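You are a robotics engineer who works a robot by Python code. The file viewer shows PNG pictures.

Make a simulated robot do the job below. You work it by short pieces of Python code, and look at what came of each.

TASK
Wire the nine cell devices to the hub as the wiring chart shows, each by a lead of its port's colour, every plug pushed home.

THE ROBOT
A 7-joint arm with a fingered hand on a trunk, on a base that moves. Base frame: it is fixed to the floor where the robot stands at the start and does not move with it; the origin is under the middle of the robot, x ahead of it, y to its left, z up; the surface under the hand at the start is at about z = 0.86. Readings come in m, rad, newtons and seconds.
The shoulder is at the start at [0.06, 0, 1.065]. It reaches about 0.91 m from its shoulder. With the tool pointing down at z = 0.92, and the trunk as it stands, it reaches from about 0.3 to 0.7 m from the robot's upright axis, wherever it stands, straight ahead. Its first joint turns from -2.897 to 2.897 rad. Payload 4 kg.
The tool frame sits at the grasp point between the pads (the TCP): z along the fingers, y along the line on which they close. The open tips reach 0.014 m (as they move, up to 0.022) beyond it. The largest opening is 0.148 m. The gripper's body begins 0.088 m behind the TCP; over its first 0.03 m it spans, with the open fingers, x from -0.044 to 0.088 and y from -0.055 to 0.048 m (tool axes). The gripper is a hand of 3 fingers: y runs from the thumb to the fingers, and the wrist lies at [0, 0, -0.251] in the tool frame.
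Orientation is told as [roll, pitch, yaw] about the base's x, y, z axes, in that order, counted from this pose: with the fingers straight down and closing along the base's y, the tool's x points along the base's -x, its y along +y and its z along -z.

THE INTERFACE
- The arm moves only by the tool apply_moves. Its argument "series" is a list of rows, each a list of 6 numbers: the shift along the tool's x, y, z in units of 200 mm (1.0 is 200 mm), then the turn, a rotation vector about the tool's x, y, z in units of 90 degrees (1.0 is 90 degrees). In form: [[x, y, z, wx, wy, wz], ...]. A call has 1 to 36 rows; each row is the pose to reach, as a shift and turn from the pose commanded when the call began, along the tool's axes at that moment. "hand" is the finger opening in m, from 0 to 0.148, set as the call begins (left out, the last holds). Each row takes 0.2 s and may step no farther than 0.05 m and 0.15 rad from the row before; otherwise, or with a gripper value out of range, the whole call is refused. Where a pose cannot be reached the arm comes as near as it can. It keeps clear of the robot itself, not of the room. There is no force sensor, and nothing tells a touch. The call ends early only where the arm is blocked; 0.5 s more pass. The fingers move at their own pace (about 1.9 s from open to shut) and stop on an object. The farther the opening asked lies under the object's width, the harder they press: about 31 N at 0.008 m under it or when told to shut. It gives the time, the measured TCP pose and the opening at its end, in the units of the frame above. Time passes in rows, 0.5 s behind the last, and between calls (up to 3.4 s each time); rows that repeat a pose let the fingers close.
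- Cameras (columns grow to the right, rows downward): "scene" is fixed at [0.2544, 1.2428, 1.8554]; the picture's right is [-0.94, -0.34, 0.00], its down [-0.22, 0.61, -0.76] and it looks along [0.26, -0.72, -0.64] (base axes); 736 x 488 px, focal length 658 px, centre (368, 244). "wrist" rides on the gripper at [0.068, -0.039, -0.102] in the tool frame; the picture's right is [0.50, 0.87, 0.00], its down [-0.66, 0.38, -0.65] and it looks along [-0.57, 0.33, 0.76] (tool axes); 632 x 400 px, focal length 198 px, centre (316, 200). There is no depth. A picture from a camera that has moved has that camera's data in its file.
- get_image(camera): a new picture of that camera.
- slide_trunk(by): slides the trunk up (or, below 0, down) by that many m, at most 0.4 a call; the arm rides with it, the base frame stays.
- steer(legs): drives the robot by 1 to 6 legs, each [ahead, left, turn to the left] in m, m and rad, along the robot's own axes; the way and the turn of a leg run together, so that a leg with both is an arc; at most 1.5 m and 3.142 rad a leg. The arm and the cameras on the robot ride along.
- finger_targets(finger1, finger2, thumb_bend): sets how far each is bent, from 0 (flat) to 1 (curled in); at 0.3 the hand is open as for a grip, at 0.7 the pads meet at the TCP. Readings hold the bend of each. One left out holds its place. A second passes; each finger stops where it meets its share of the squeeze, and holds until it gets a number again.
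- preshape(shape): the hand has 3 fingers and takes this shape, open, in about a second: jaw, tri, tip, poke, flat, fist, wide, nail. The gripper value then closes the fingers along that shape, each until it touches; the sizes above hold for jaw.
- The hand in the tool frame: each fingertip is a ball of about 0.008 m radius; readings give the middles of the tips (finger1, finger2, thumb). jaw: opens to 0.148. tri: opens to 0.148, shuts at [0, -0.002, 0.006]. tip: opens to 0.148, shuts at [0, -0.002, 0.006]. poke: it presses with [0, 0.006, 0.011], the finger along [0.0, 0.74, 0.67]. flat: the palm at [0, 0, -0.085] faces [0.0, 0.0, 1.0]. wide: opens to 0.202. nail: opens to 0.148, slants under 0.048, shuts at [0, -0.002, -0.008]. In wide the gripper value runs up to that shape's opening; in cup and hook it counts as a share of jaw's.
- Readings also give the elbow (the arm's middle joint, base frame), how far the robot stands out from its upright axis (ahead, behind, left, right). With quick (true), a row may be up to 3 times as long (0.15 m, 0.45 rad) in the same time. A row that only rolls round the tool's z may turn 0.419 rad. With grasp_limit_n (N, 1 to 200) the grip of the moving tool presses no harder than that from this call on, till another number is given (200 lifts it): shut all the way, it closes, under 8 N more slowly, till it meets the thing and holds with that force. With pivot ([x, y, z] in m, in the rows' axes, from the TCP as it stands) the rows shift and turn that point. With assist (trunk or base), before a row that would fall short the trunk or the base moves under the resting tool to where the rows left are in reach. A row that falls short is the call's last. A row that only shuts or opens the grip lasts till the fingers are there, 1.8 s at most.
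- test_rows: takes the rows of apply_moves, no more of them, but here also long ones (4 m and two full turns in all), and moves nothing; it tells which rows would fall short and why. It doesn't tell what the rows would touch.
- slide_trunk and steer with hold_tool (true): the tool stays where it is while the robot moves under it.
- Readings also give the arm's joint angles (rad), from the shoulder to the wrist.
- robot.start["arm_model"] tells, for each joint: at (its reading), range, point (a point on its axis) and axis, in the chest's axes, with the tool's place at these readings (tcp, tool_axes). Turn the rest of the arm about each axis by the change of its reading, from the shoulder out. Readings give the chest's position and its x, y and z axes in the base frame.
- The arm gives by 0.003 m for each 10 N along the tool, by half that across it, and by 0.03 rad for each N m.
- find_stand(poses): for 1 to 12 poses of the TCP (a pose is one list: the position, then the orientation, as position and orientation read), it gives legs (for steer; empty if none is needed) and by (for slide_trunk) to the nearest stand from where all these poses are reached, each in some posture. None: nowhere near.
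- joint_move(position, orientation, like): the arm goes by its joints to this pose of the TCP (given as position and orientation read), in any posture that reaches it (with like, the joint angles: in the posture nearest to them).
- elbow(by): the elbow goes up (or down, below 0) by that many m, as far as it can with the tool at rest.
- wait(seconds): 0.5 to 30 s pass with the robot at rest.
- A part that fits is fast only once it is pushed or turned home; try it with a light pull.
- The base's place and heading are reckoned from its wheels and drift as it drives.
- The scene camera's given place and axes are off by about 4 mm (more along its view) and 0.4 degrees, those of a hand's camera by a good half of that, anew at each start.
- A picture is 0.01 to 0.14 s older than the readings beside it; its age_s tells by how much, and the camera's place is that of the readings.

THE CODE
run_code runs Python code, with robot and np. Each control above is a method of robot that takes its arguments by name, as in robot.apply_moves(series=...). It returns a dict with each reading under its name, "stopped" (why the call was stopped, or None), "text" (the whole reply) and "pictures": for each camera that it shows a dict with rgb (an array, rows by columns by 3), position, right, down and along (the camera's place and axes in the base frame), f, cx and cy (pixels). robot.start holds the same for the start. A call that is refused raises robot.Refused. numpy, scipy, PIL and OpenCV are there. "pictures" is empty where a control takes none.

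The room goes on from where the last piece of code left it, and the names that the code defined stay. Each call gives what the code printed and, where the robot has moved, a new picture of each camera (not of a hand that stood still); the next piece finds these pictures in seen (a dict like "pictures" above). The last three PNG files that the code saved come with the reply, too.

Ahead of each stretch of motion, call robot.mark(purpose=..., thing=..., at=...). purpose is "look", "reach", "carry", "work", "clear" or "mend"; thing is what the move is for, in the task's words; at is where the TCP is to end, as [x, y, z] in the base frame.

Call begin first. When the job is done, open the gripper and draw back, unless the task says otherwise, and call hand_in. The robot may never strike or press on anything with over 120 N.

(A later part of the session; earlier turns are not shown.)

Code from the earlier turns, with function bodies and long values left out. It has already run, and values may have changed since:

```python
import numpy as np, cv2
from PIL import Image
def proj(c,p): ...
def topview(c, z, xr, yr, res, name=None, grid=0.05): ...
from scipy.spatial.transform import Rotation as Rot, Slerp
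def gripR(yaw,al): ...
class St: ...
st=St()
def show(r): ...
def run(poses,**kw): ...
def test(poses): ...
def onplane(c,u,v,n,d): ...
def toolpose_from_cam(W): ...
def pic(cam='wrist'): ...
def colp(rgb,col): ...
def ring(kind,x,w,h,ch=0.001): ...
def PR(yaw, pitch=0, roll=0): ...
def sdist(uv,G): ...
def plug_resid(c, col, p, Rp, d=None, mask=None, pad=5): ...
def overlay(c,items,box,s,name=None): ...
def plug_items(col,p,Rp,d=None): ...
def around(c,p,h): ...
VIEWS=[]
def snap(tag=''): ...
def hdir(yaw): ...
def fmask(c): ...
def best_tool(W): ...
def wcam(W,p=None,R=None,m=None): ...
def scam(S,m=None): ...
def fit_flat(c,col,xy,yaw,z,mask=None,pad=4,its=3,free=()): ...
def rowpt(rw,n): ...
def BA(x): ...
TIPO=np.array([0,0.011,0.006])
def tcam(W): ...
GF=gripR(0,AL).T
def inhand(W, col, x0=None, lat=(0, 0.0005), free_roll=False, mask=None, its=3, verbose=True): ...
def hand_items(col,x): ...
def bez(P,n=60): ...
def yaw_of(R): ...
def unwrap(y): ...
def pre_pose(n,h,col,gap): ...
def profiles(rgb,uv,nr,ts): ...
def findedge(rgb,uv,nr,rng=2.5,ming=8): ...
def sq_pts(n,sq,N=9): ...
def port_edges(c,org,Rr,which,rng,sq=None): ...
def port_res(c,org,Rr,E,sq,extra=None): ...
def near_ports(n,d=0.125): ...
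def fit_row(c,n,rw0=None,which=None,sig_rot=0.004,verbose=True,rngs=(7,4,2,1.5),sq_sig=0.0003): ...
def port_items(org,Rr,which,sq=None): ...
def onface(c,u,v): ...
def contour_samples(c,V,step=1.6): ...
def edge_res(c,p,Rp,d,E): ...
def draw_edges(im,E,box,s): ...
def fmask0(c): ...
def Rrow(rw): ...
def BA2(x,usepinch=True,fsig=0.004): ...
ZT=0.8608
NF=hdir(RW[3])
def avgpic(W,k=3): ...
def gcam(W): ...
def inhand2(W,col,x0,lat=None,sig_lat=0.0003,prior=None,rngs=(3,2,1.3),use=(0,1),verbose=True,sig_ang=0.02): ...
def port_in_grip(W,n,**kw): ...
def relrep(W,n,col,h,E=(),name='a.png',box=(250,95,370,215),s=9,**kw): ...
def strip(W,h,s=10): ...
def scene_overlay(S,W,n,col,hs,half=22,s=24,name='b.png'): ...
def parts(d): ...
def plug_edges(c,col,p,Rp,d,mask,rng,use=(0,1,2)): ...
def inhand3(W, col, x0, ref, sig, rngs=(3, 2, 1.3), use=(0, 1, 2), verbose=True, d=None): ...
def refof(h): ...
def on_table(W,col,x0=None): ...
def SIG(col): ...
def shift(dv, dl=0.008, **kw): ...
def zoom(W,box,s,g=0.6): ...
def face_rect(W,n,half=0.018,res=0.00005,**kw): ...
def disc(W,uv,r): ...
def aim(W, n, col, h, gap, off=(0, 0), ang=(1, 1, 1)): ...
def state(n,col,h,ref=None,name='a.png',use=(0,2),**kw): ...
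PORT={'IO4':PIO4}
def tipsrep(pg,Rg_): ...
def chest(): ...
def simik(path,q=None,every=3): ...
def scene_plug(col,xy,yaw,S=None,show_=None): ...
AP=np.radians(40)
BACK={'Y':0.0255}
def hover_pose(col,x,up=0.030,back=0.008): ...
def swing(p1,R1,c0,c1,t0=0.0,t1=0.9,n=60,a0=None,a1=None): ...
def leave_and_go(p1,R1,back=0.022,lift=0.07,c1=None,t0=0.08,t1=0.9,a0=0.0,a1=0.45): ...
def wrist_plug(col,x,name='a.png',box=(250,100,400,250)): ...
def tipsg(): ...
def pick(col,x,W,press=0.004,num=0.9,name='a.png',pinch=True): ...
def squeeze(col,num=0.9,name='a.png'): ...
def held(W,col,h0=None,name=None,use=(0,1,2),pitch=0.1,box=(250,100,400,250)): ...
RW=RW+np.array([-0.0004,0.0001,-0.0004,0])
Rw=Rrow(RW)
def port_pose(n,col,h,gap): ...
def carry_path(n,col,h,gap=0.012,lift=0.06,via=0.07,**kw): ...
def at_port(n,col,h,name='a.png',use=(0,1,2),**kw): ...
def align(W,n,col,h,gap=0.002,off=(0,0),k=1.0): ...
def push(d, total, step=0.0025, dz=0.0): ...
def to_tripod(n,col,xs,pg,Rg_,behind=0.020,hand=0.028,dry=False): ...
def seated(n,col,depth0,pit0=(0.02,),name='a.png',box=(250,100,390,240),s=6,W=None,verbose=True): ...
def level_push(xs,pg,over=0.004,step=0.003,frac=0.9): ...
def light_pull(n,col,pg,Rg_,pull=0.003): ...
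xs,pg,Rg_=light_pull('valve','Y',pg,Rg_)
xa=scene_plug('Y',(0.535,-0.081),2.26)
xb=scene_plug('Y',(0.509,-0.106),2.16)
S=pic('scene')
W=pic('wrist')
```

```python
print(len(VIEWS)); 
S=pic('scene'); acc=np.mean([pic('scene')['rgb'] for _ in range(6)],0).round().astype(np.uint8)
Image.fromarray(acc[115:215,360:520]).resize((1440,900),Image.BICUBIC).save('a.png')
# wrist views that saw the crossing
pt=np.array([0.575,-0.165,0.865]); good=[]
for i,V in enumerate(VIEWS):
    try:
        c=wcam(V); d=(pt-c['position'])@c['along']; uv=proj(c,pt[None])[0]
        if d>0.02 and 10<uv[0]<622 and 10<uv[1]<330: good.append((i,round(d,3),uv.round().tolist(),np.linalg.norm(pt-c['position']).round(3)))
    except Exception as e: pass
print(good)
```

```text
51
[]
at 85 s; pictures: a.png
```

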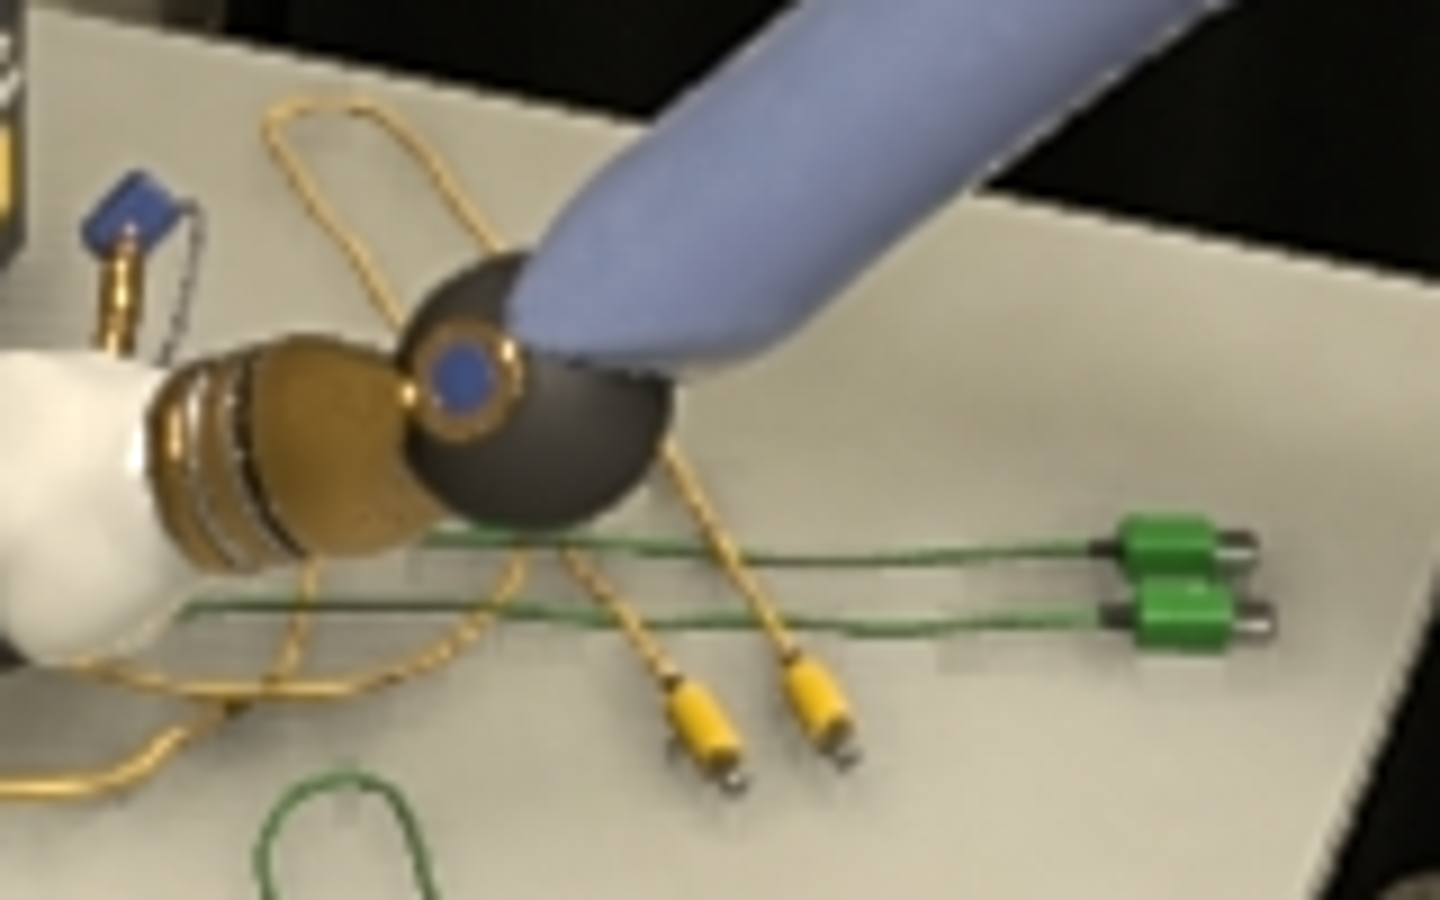

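```python
col='Y'; x=scene_plug(col,xa[:2],xa[2])
p1,R1=hover_pose(col,x); path=leave_and_go(p1,R1); print(len(path)); r=test(path)
if 'every row is in reach' in r['text']:
    robot.mark(purpose='clear',thing='plug in the air valve port',at=path[2][0].tolist())
    run(path[:3],hand=0.029)
    robot.mark(purpose='reach',thing='plug of the next yellow lead',at=p1.tolist())
    run(path[3:])
    st.last=robot.finger_targets(thumb_bend=1.0)
    x,W=wrist_plug(col,x)
else: simik(path,every=2)
```

```text
scene plug [ 0.536  -0.0832  2.3198] 0.17
24
every row is in reach
fingertips at the last pose, as now bent (base frame): [[0.564, -0.097, 0.902], [0.55, -0.112, 0.903], [0.548, -0.096, 0.915]]
t 87.0 rows 3 err mm [ 1.1 -0.1 -1. ] rad [ 0.001 -0.004 -0.003] q [0.372, 0.915, 0.48, 1.653, 0.311, -0.499, 2.522] 
t 91.7 rows 21 err mm [0.  1.2 0.1] rad [0.003 0.    0.002] q [0.621, 1.299, 0.915, 0.696, -0.403, 1.915, 0.784] 
vs cmd: cam [-0.7  2.1 -0.1] [ 0.0061 -0.0019  0.0001] read [0.  1.  0.3] [0.0035 0.0005 0.0016] fk [-1.1  0.2  0.7] [ 0.0056 -0.0005  0.0019]
wrist plug [ 0.5368 -0.0809  2.2025] 0.108 edges [ 0.5372 -0.0812  2.2031] 68 0.3
at 93 s; pictures: scene, wrist, a.png
```

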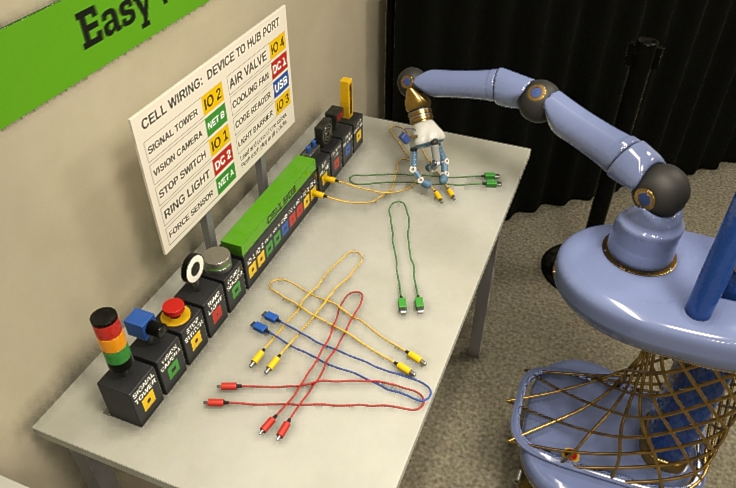

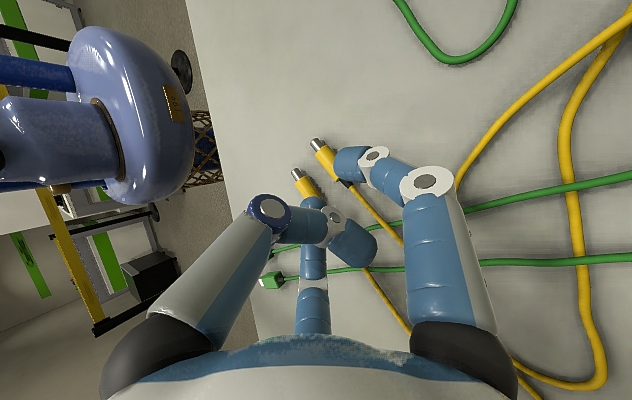

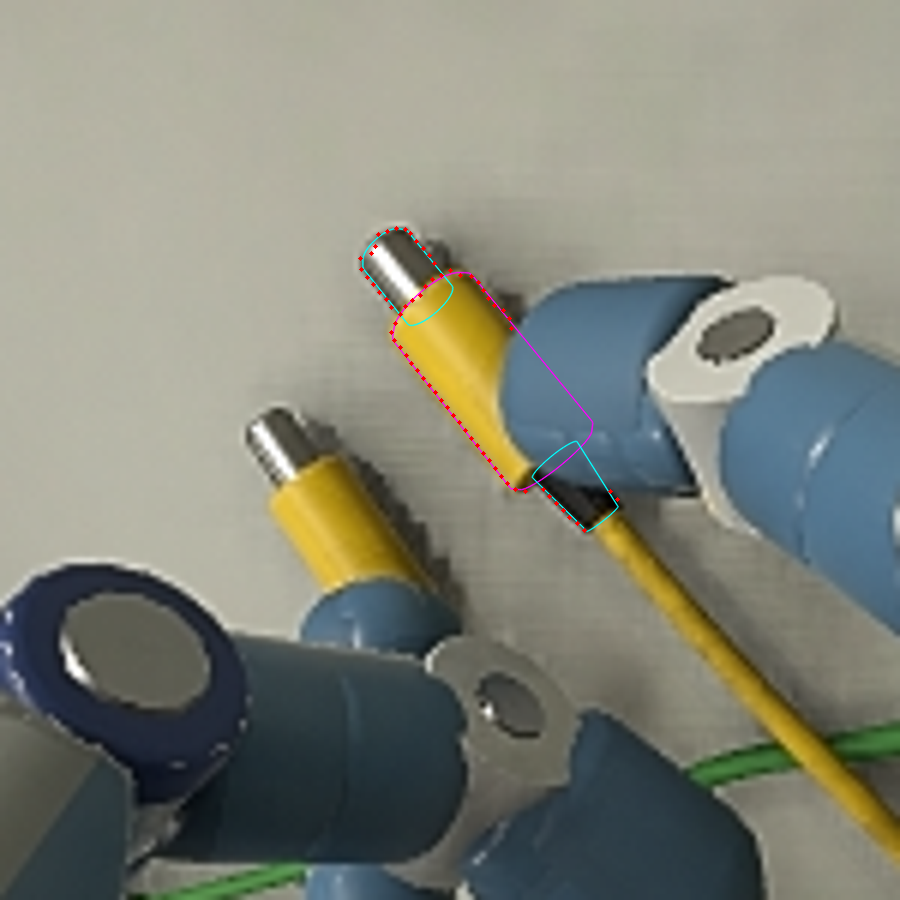

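```python
robot.mark(purpose='reach',thing='plug of the yellow lead for the light barrier',at=(np.r_[x[:2],ZT+0.005]-BACK[col]*hdir(x[2])-gripR(x[2],AP)@TIPO).tolist())
h=pick(col,x,W,press=0.005,num=0.9)
for n in ('barrier','IO3'):
    path=carry_path(n,col,h); print(n,len(path)); test(path); simik(path,every=4)
```

```text
t 94.4 rows 5 err mm [2.  0.2 1.1] rad [ 0.001 -0.     0.001] q [0.689, 1.274, 0.857, 0.869, -0.321, 1.735, 0.86] 
tips open [[-4.0, -20.2, -8.7], [-4.7, 18.3, -9.3]] [0.63, 0.63, 1.0]
tips shut [[-0.0, -13.0, -7.9], [0.7, 13.3, -6.8]] [0.67, 0.68, 1.0]
vs cmd: cam [ 1.4 -0.2  0.2] [ 0.0021  0.0011 -0.0011] read [ 1.9 -0.3 -0.8] [0.0007 0.0005 0.0006] fk [ 1.   1.8 -0.9] [0.0008 0.0014 0.0024]
tips above table 8.6
in hand mm [22.84  0.33 -8.79] ypr [ 0.005 -0.013 -0.   ] sd [0.41 0.44 0.73] [0.013 0.024 0.001] n 76 rms 0.35
pinch behind front 22.5 tips above axis 1.1
axis at the pinch above table 7.5
barrier 20
every row is in reach
fingertips at the last pose, as now bent (base frame): [[0.774, -0.262, 0.902], [0.775, -0.236, 0.904], [0.729, -0.247, 0.922]]
0 [ 0.7   1.25  0.87  0.86 -0.31  1.76  0.88] 0.0
4 [ 0.86  1.14  0.87  1.   -0.13  1.51  1.23] 0.0
8 [0.97 1.03 0.83 1.19 0.   1.14 1.54] 0.0
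12 [0.96 0.92 0.72 1.34 0.1  0.74 1.89] 0.0
16 [0.71 0.87 0.42 1.31 0.15 0.43 2.39] 0.0
19 [0.52 1.01 0.23 1.03 0.14 0.49 2.62] 0.0
IO3 20
every row is in reach
fingertips at the last pose, as now bent (base frame): [[0.786, 0.069, 0.902], [0.788, 0.095, 0.904], [0.741, 0.084, 0.922]]
0 [ 0.7   1.24  0.87  0.88 -0.3   1.75  0.89] 0.0
4 [ 0.83  1.07  0.89  1.19 -0.09  1.35  1.31] 0.0
8 [0.86 0.89 0.86 1.5  0.07 0.84 1.68] 0.0
12 [0.61 0.72 0.65 1.67 0.19 0.37 2.15] 0.0
16 [-0.14  0.71 -0.08  1.55  0.29  0.21  2.86] 0.0
19 [-0.45  0.96 -0.54  1.25  0.65  0.39  2.92] 0.0
at 96 s; pictures: scene, wrist, a.png
```

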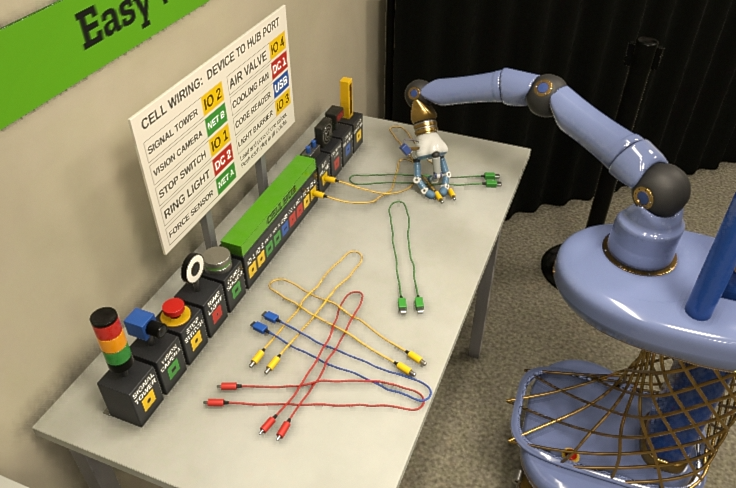

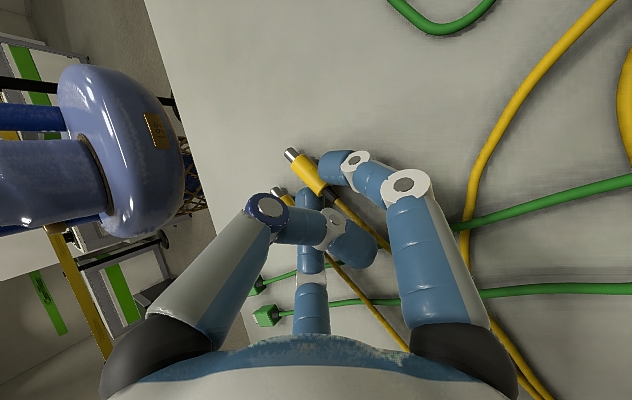

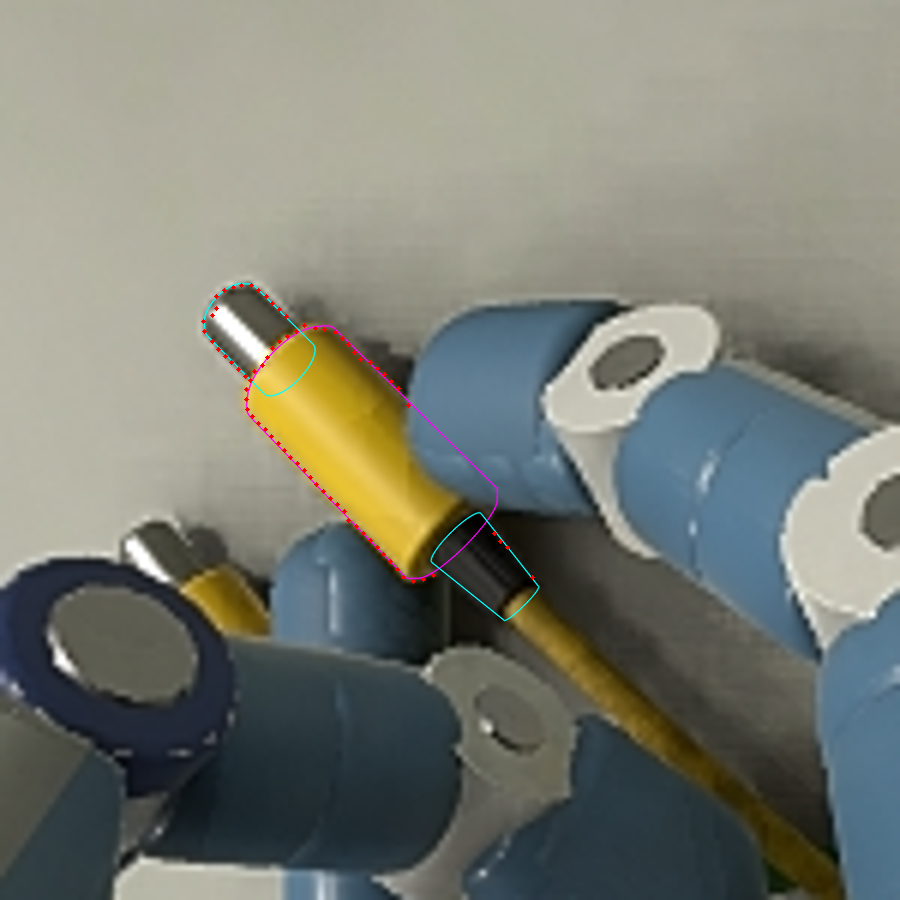

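```python
n='barrier'; path=carry_path(n,col,h)
robot.mark(purpose='carry',thing='yellow plug to the light barrier port',at=path[-1][0].tolist())
run(path); W,h,d,a,xp=at_port(n,col,h)
```

```text
t 100.0 rows 20 err mm [-0.1 -0.1 -0.3] rad [-0.002 -0.001  0.002] q [0.531, 1.011, 0.248, 1.035, 0.113, 0.485, 2.63] 
vs cmd: cam [-0.3 -1.4 -0.3] [-0.0028 -0.0014  0.0019] read [-0.1 -0.1 -0.3] [-0.0021 -0.0006  0.0025] fk [ 0.4 -0.1 -0.7] [-0.0011 -0.0001  0.0038]
in hand mm [22.87 -0.36 -6.07] ypr [-0.013  0.111 -0.   ] sd [0.37 0.42 0.68] [0.013 0.023 0.001] n 93 rms 0.3
pinch behind front 22.6 tips above axis 1.2
port barrier [ 0.8208 -0.2503  0.9004] rot [-0.0004  0.0002 -0.0009] sq 0.03001 sd [0.31 0.23 0.39 2.94 3.08 2.42 0.05] n {'reader': 10, 'barrier': 34} rms px 0.23
tip vs hole mm (in,left,up) [-12.46  -1.08   4.6 ] body front [-23.38  -0.93   3.22] yaw,pitch,roll [-0.014  0.125 -0.001]
at 100 s; pictures: scene, wrist, a.png
```

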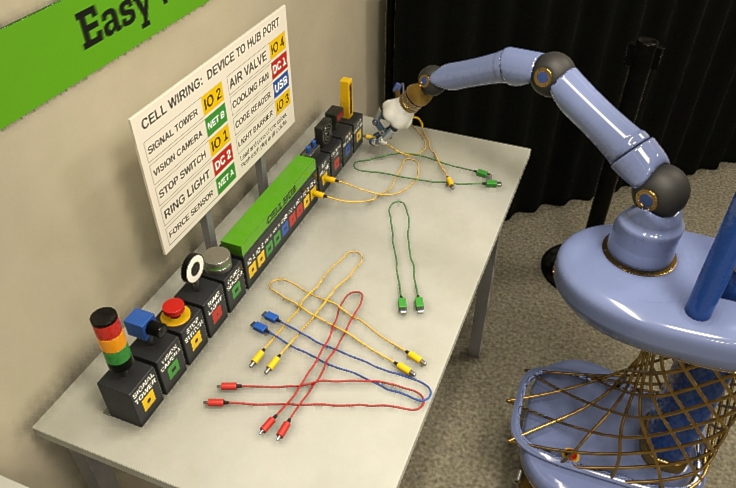

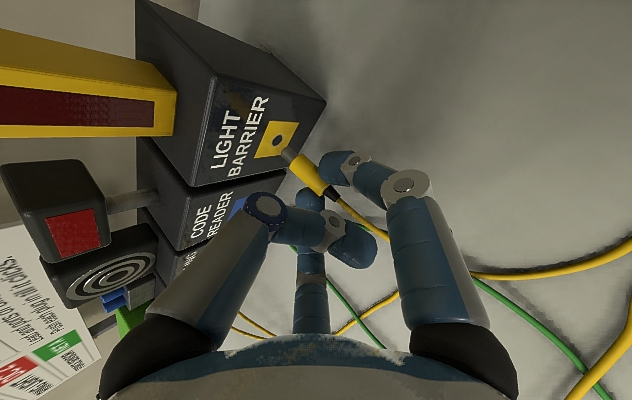

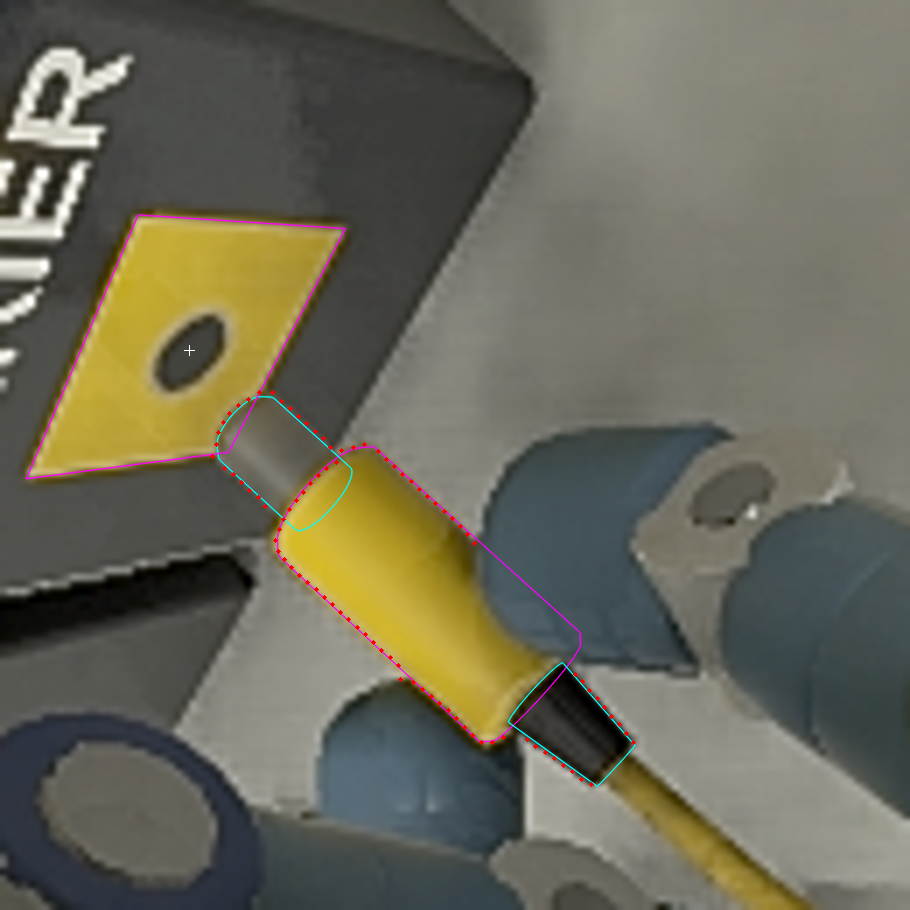

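```python
robot.mark(purpose='work',thing='yellow plug into the light barrier port',at=aim(W,n,col,h,-0.003)[0].tolist())
align(W,n,col,h); W,h,d,a,xp=at_port(n,col,h)
```

```text
t 100.8 rows 3 err mm [ 1.6 -0.5  0.6] rad [ 0.001 -0.002 -0.002] q [0.443, 1.145, 0.157, 0.695, 0.079, 0.791, 2.716] 
vs cmd: cam [ 0.  -0.2 -0. ] [-0.0019 -0.0029 -0.0013] read [ 1.6 -0.5  0.6] [ 0.0012 -0.0017 -0.0018] fk [ 0.7  0.5 -0.7] [ 0.0001 -0.0014 -0.0035]
in hand mm [22.97 -0.03 -6.29] ypr [-0.006  0.112 -0.   ] sd [0.37 0.47 0.78] [0.016 0.029 0.001] n 76 rms 0.3
pinch behind front 22.7 tips above axis 1.5
port barrier [ 0.8215 -0.2513  0.9013] rot [-0.0001  0.0001 -0.0001] sq 0.03 sd [0.33 0.34 0.63 3.59 3.05 3.28 0.05] n {'reader': 0, 'barrier': 33} rms px 0.05
tip vs hole mm (in,left,up) [-1.4   1.33 -0.45] body front [-12.4    1.32  -0.48] yaw,pitch,roll [0.002 0.003 0.   ]
at 101 s; pictures: scene, wrist, a.png
```

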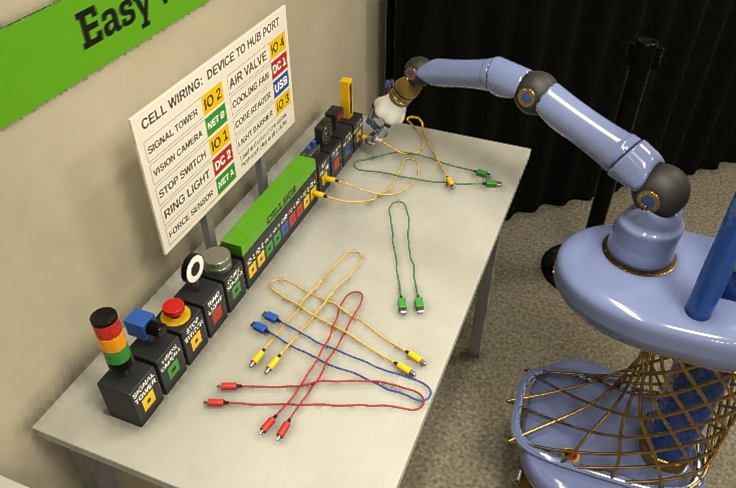

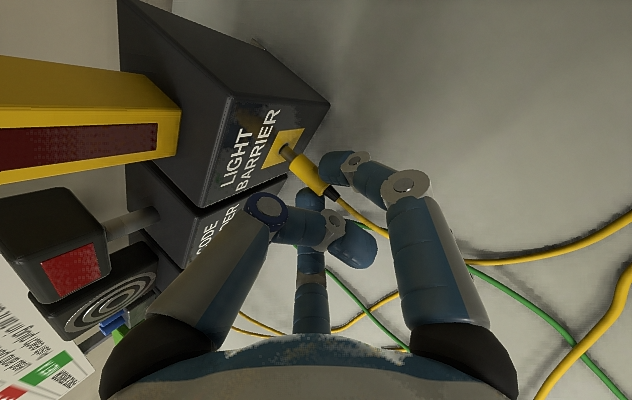

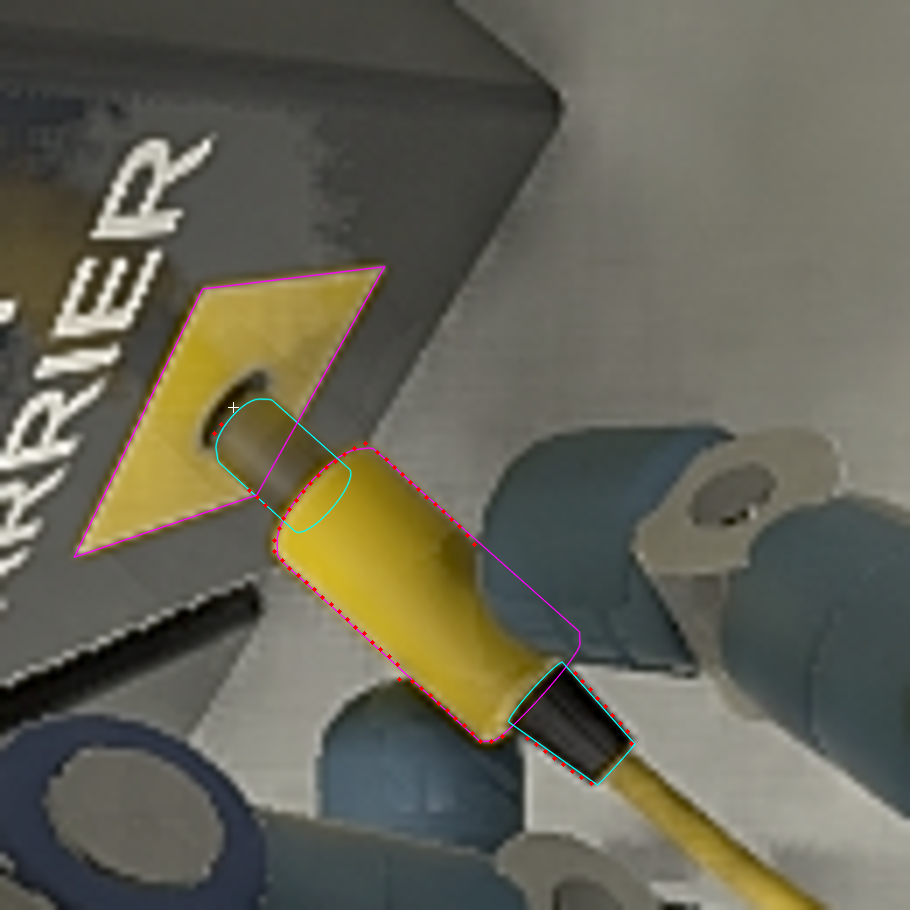

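```python
push(d*[1,0.85,0.85],-d[0]+0.0045); W,h2,d2,a2=state(n,col,h+[-0.001,0,0,0,0,0],box=(250,90,380,220),s=7)
```

```text
t 102.0 rows 4 err mm [-0.6  0.   0.7] rad [ 0.001 -0.002 -0.002] q [0.436, 1.178, 0.154, 0.621, 0.079, 0.829, 2.719] 
in hand mm [21.73 -0.18 -6.38] ypr [-0.002  0.118 -0.   ] sd [0.3  0.45 0.76] [0.019 0.032 0.001] n 71 rms 0.25
hand vs port [-30.15  -0.26   9.22] minus command [-1.37  0.53  0.76] tips [[-1.5, -13.1, -8.4], [-1.1, 11.5, -6.9]] [0.67, 0.68, 1.0]
tip vs hole mm (in,left,up) [ 1.75 -0.24  0.61] body front [-9.25 -0.29  0.51] yaw,pitch,roll [0.004 0.009 0.001]
at 102 s; pictures: scene, wrist, a.png
```

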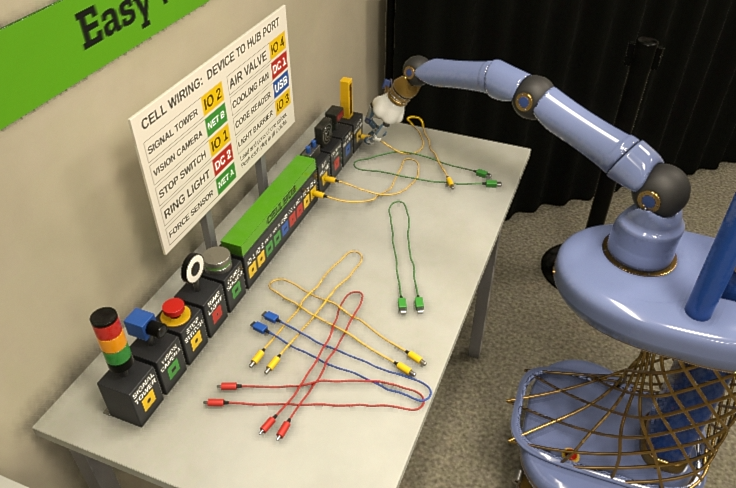

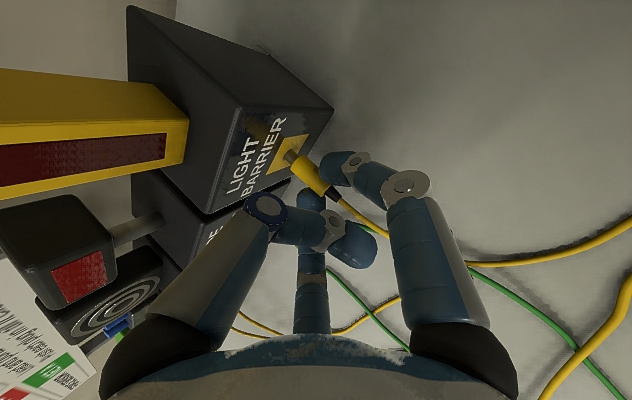

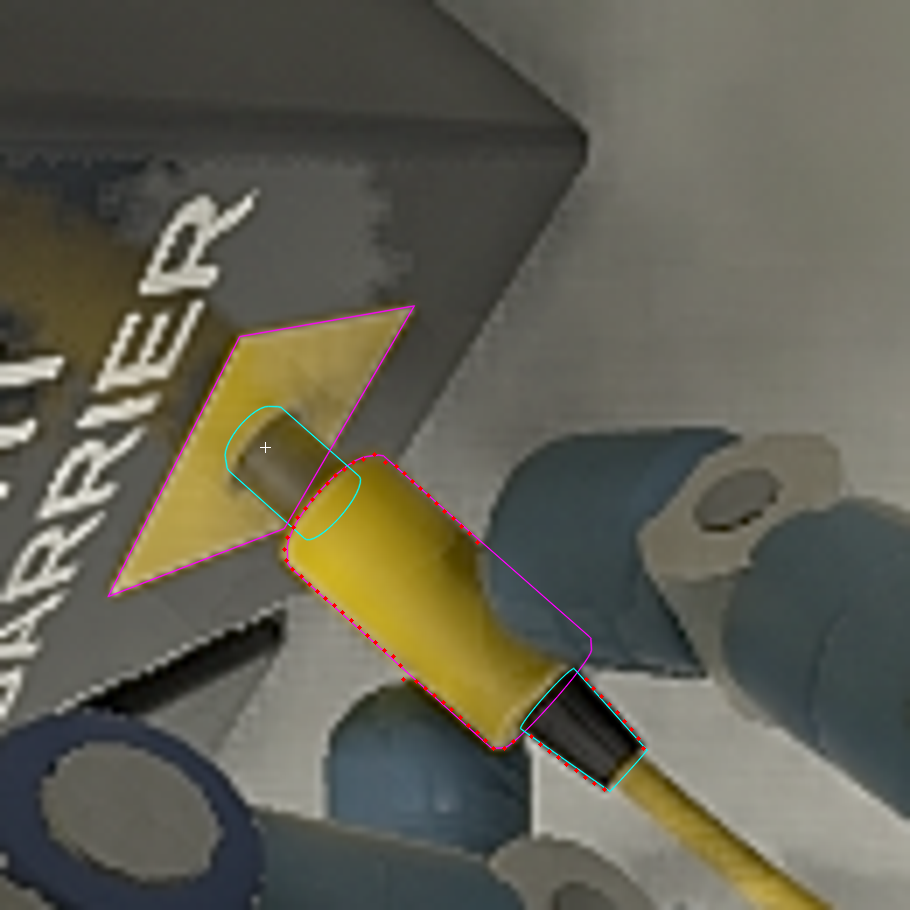

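```python
run([(st.p+NF*0.0022,st.R)]); W,h3,d3,a3=state(n,col,h2,box=(250,90,380,220),s=7)
```

```text
t 102.6 rows 1 err mm [ 1.6 -0.8  1. ] rad [ 0.001 -0.002 -0.002] q [0.429, 1.204, 0.15, 0.571, 0.077, 0.855, 2.724] 
in hand mm [20.99 -0.27 -6.58] ypr [ 0.002  0.123 -0.   ] sd [0.31 0.46 0.76] [0.019 0.032 0.001] n 71 rms 0.3
hand vs port [-27.07  -0.13   9.13] minus command [-0.49  0.66  0.67] tips [[-1.5, -13.1, -8.4], [-1.1, 12.4, -7.5]] [0.67, 0.67, 1.0]
tip vs hole mm (in,left,up) [ 4.06 -0.13  0.37] body front [-6.94 -0.23  0.25] yaw,pitch,roll [0.01  0.011 0.001]
at 103 s; pictures: scene, wrist, a.png
```

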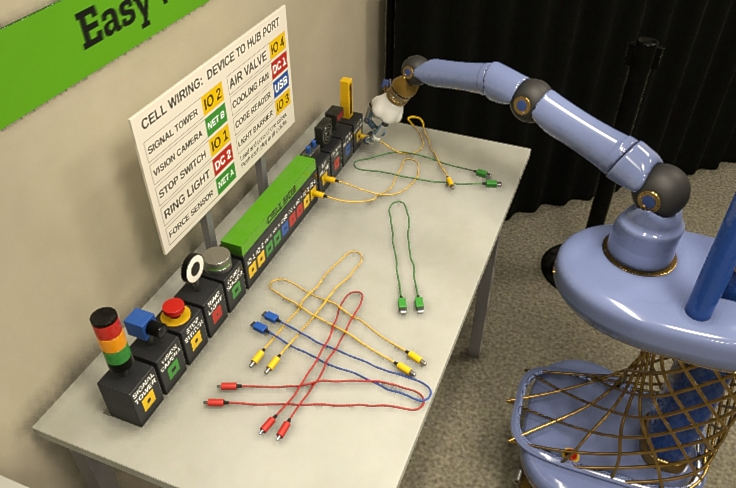

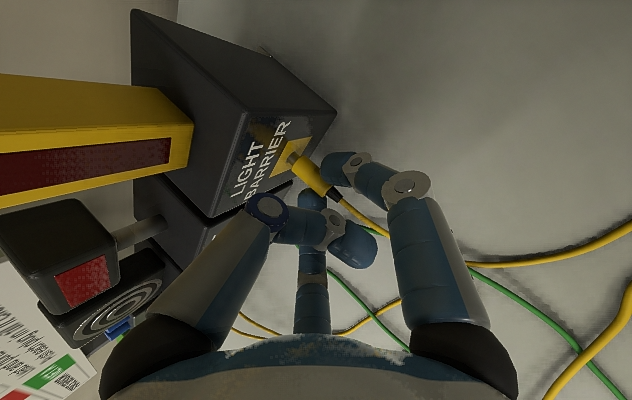

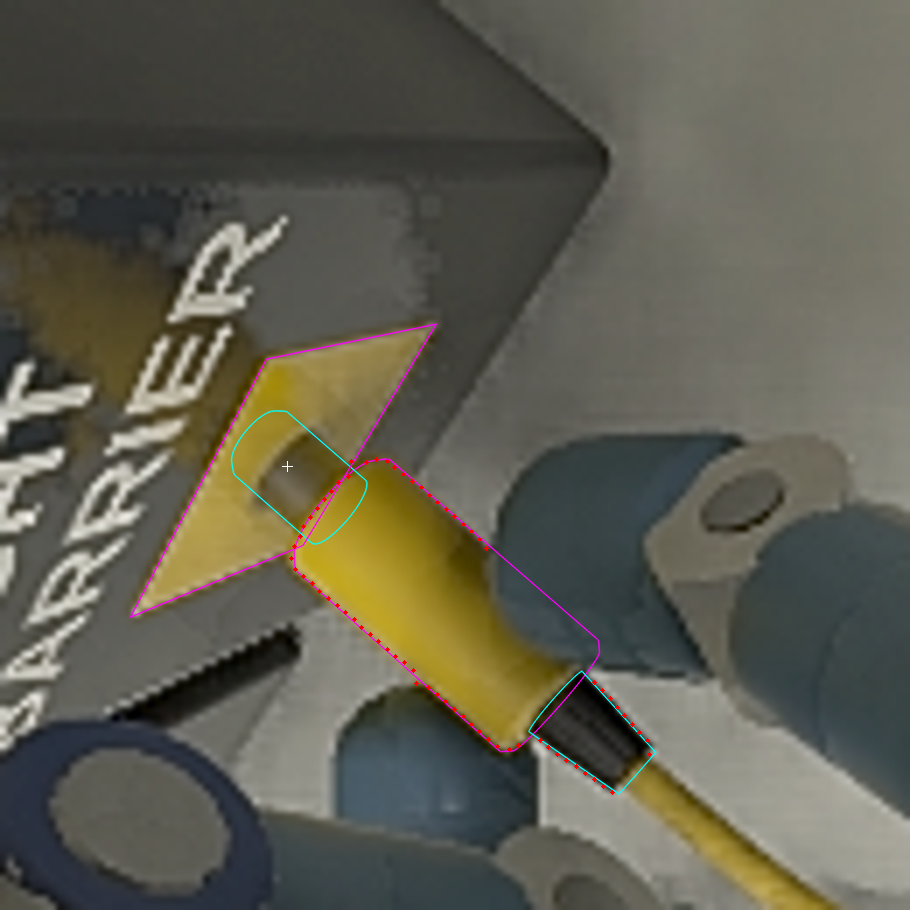

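```python
st.last=robot.finger_targets(finger1=0.635,finger2=0.635)
xs,W,(pg,Rg_)=seated(n,col,[-0.008,-0.007],[0.02,0.12])
if -0.0095<xs[0]<-0.004 and abs(xs[2])<0.25:
    r=to_tripod(n,col,xs,pg,Rg_)
    if r is not None:
        xs,W,(pg,Rg_)=seated(n,col,[xs[0]],[xs[2]],name='b.png'); tipsrep(pg,Rg_)
```

```text
barrier body front to plate mm -6.69 yaw,pitch [-0.007  0.054] n 85 score 73.0 | hand vs port [-26.49  -0.37   8.65] minus command [0.1 0.4 0.2]
every row is in reach
fingertips at the last pose, as now bent (base frame): [[0.805, -0.269, 0.89], [0.807, -0.231, 0.89], [0.758, -0.248, 0.887]]
t 106.1 rows 10 err mm [ 0.5  0.7 -0.7] rad [ 0.001  0.003 -0.002] q [1.04, 1.372, 1.042, 1.398, -0.195, -0.288, 2.189] 
barrier body front to plate mm -6.29 yaw,pitch [0.    0.033] n 60 score 48.2 | hand vs port [-32.74   0.73   0.51] minus command [-0.3  0.9  0.3]
tips vs port [[-29.6, -18.1, -12.2], [-30.8, 20.0, -11.6], [-20.2, 1.0, 19.8]] [0.63, 0.62, 0.62] 0.0277
at 106 s; pictures: scene, wrist, a.png, b.png
```

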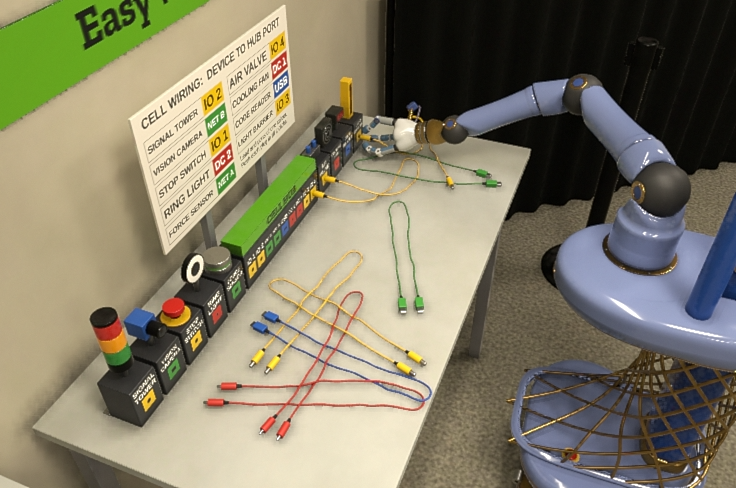

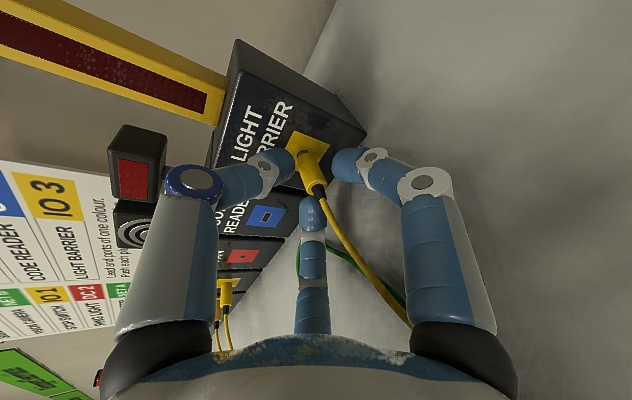

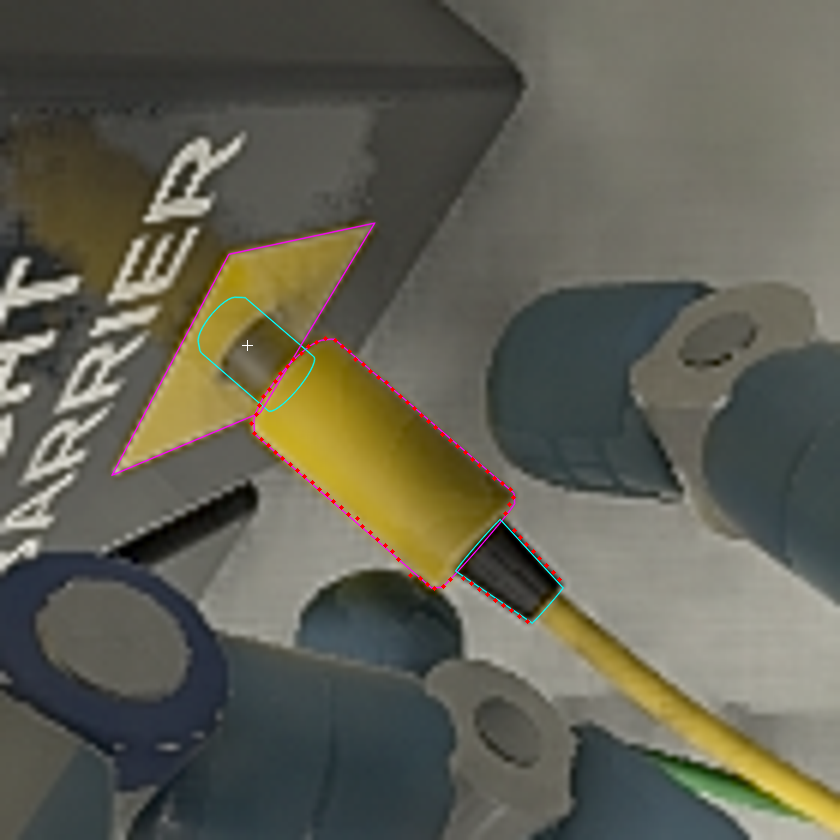

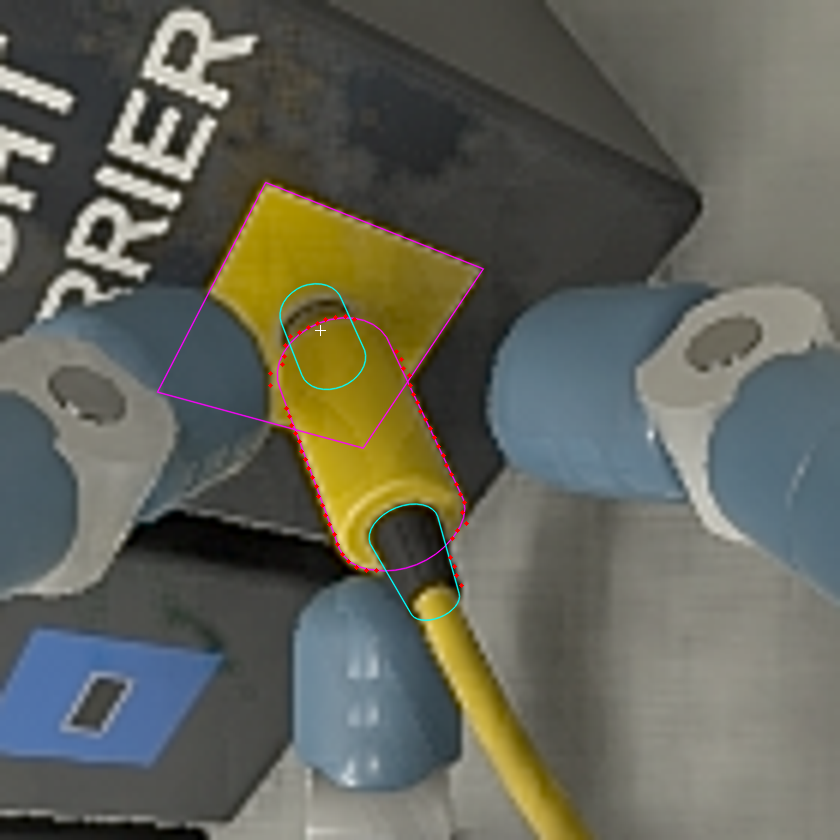

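```python
def level_push(xs,pg,over=0.007,step=0.003,frac=0.9,dz=-0.001,dy=0.0):
    G=st.R@GF; port=st.p+G@pg; Rr=Rrow(RW)
    rv=Rot.from_matrix(Rr@PR(xs[1],xs[2]).T@Rr.T).as_rotvec()*frac
    if np.linalg.norm(rv)<0.03: rv=rv*0
    total=-xs[0]+over; n=int(np.ceil(total/step)); path=[]
    k=max(1,int(np.ceil(np.linalg.norm(rv)/0.09)))
    for i in range(k):
        dR=Rot.from_rotvec(rv*(i+1)/k).as_matrix(); path.append((port+dR@(st.p-port)+NF*0.0012*(i+1)/k,dR@st.R))
    p,R=path[-1]
    path+=[(p+Rr@np.array([total-0.0012,dy,dz])*(i+1)/n,R) for i in range(n)]
    return run(path)
def close3(n,col,xs,name='a.png'):
    run([(st.p,st.R)],hand=0.0)
    xs,W,(pg,Rg_)=seated(n,col,[xs[0]],[xs[2]],name=name); tipsrep(pg,Rg_); return xs,pg,Rg_
robot.mark(purpose='work',thing='push the yellow plug home in the light barrier port',at=(st.p+NF*0.008).tolist())
xs,pg,Rg_=close3(n,col,xs)
if st.last['width']<0.016:
    level_push(xs,pg)
    xs,W,(pg,Rg_)=seated(n,col,[-0.005,-0.0025,0],[0.02],name='b.png'); tipsrep(pg,Rg_)
```

```text
t 107.6 rows 1 err mm [ 1.1  0.3 -0.6] rad [ 0.002 -0.002 -0.001] q [1.04, 1.375, 1.044, 1.395, -0.199, -0.288, 2.189] 
barrier body front to plate mm -6.81 yaw,pitch [-0.005  0.026] n 33 score 25.0 | hand vs port [-31.87   1.15   0.49] minus command [0.6 1.3 0.3]
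tips vs port [[-29.0, -10.6, -6.7], [-28.7, 11.2, -5.9], [-23.4, 0.6, 10.2]] [0.68, 0.69, 0.67] 0.0114
t 109.1 rows 6 err mm [-4.3 -0.7  1.1] rad [ 0.004 -0.001 -0.   ] q [1.012, 1.389, 1.044, 1.34, -0.194, -0.262, 2.185] 
barrier body front to plate mm 0.29 yaw,pitch [-0.006  0.058] n 35 score 25.3 | hand vs port [-23.75   0.71   1.09] minus command [-5.1  0.9  1.9]
tips vs port [[-20.8, -9.8, -6.7], [-20.9, 10.9, -6.3], [-16.3, 0.2, 9.1]] [0.68, 0.69, 0.67] 0.0128
at 109 s; pictures: scene, wrist, a.png, b.png
```

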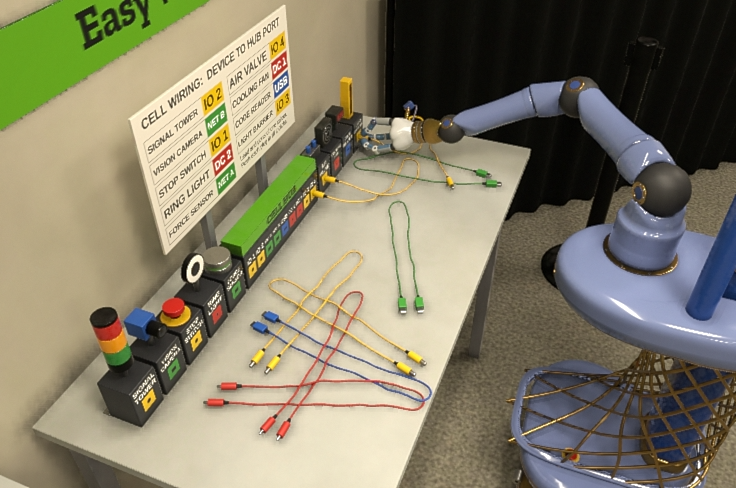

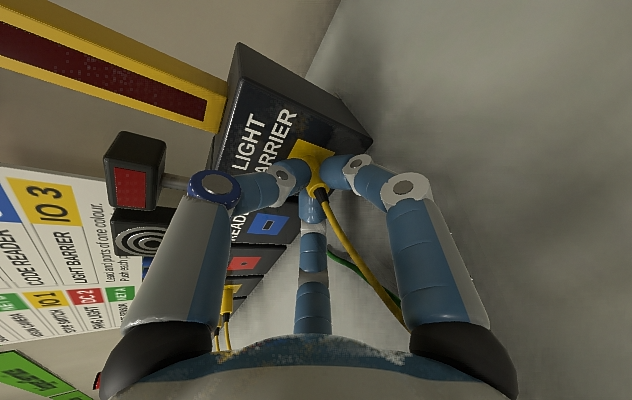

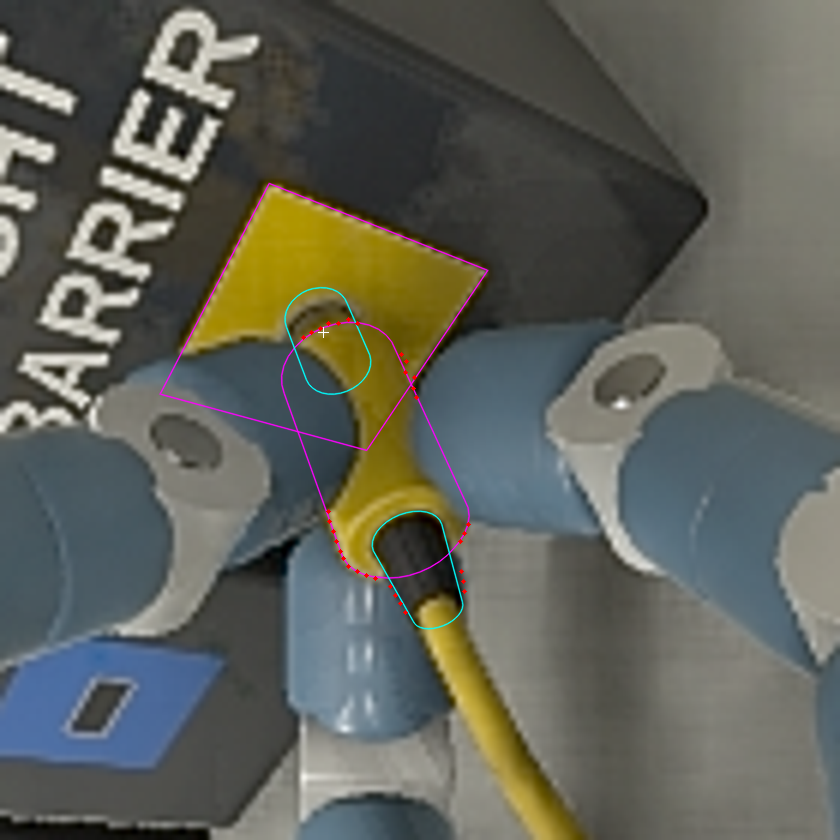

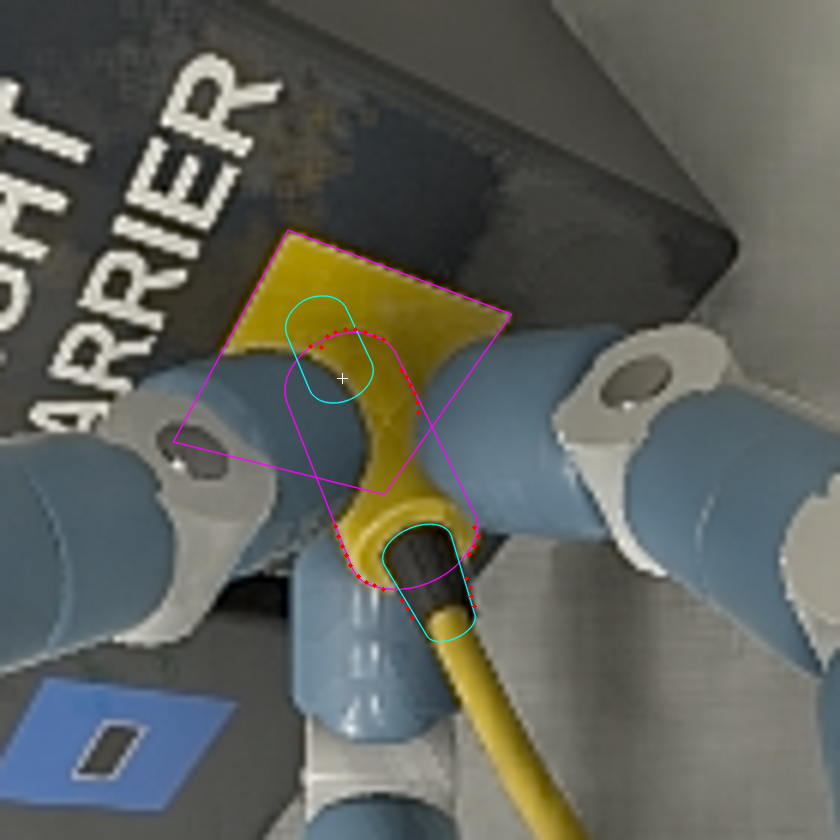

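```python
robot.mark(purpose='work',thing='light pull on the plug in the light barrier port',at=(st.p-NF*0.008).tolist())
xs,pg,Rg_=light_pull(n,col,pg,Rg_)
S=pic('scene'); x=scene_plug(col,xb[:2],xb[2],S,show_='b.png'); topview(scam(S),0.865,(0.33,0.92),(-0.5,0.3),0.0007,'c.png')
```

```text
t 109.9 rows 2 err mm [ 2.  -0.5 -0.7] rad [ 0.001 -0.002 -0.001] q [1.019, 1.382, 1.044, 1.361, -0.19, -0.276, 2.183] 
barrier body front to plate mm -0.07 yaw,pitch [-0.009  0.029] n 38 score 28.9 | hand vs port [-24.43   1.34   0.99] minus command [2.3 1.  0.7]
tips vs port [[-20.9, -9.6, -6.2], [-21.2, 10.7, -6.0], [-17.5, -0.1, 10.3]] [0.68, 0.69, 0.67] 0.0127
scene plug [ 0.5234 -0.1522  2.2562] 0.201
at 110 s; pictures: scene, wrist, a.png, b.png, c.png
```

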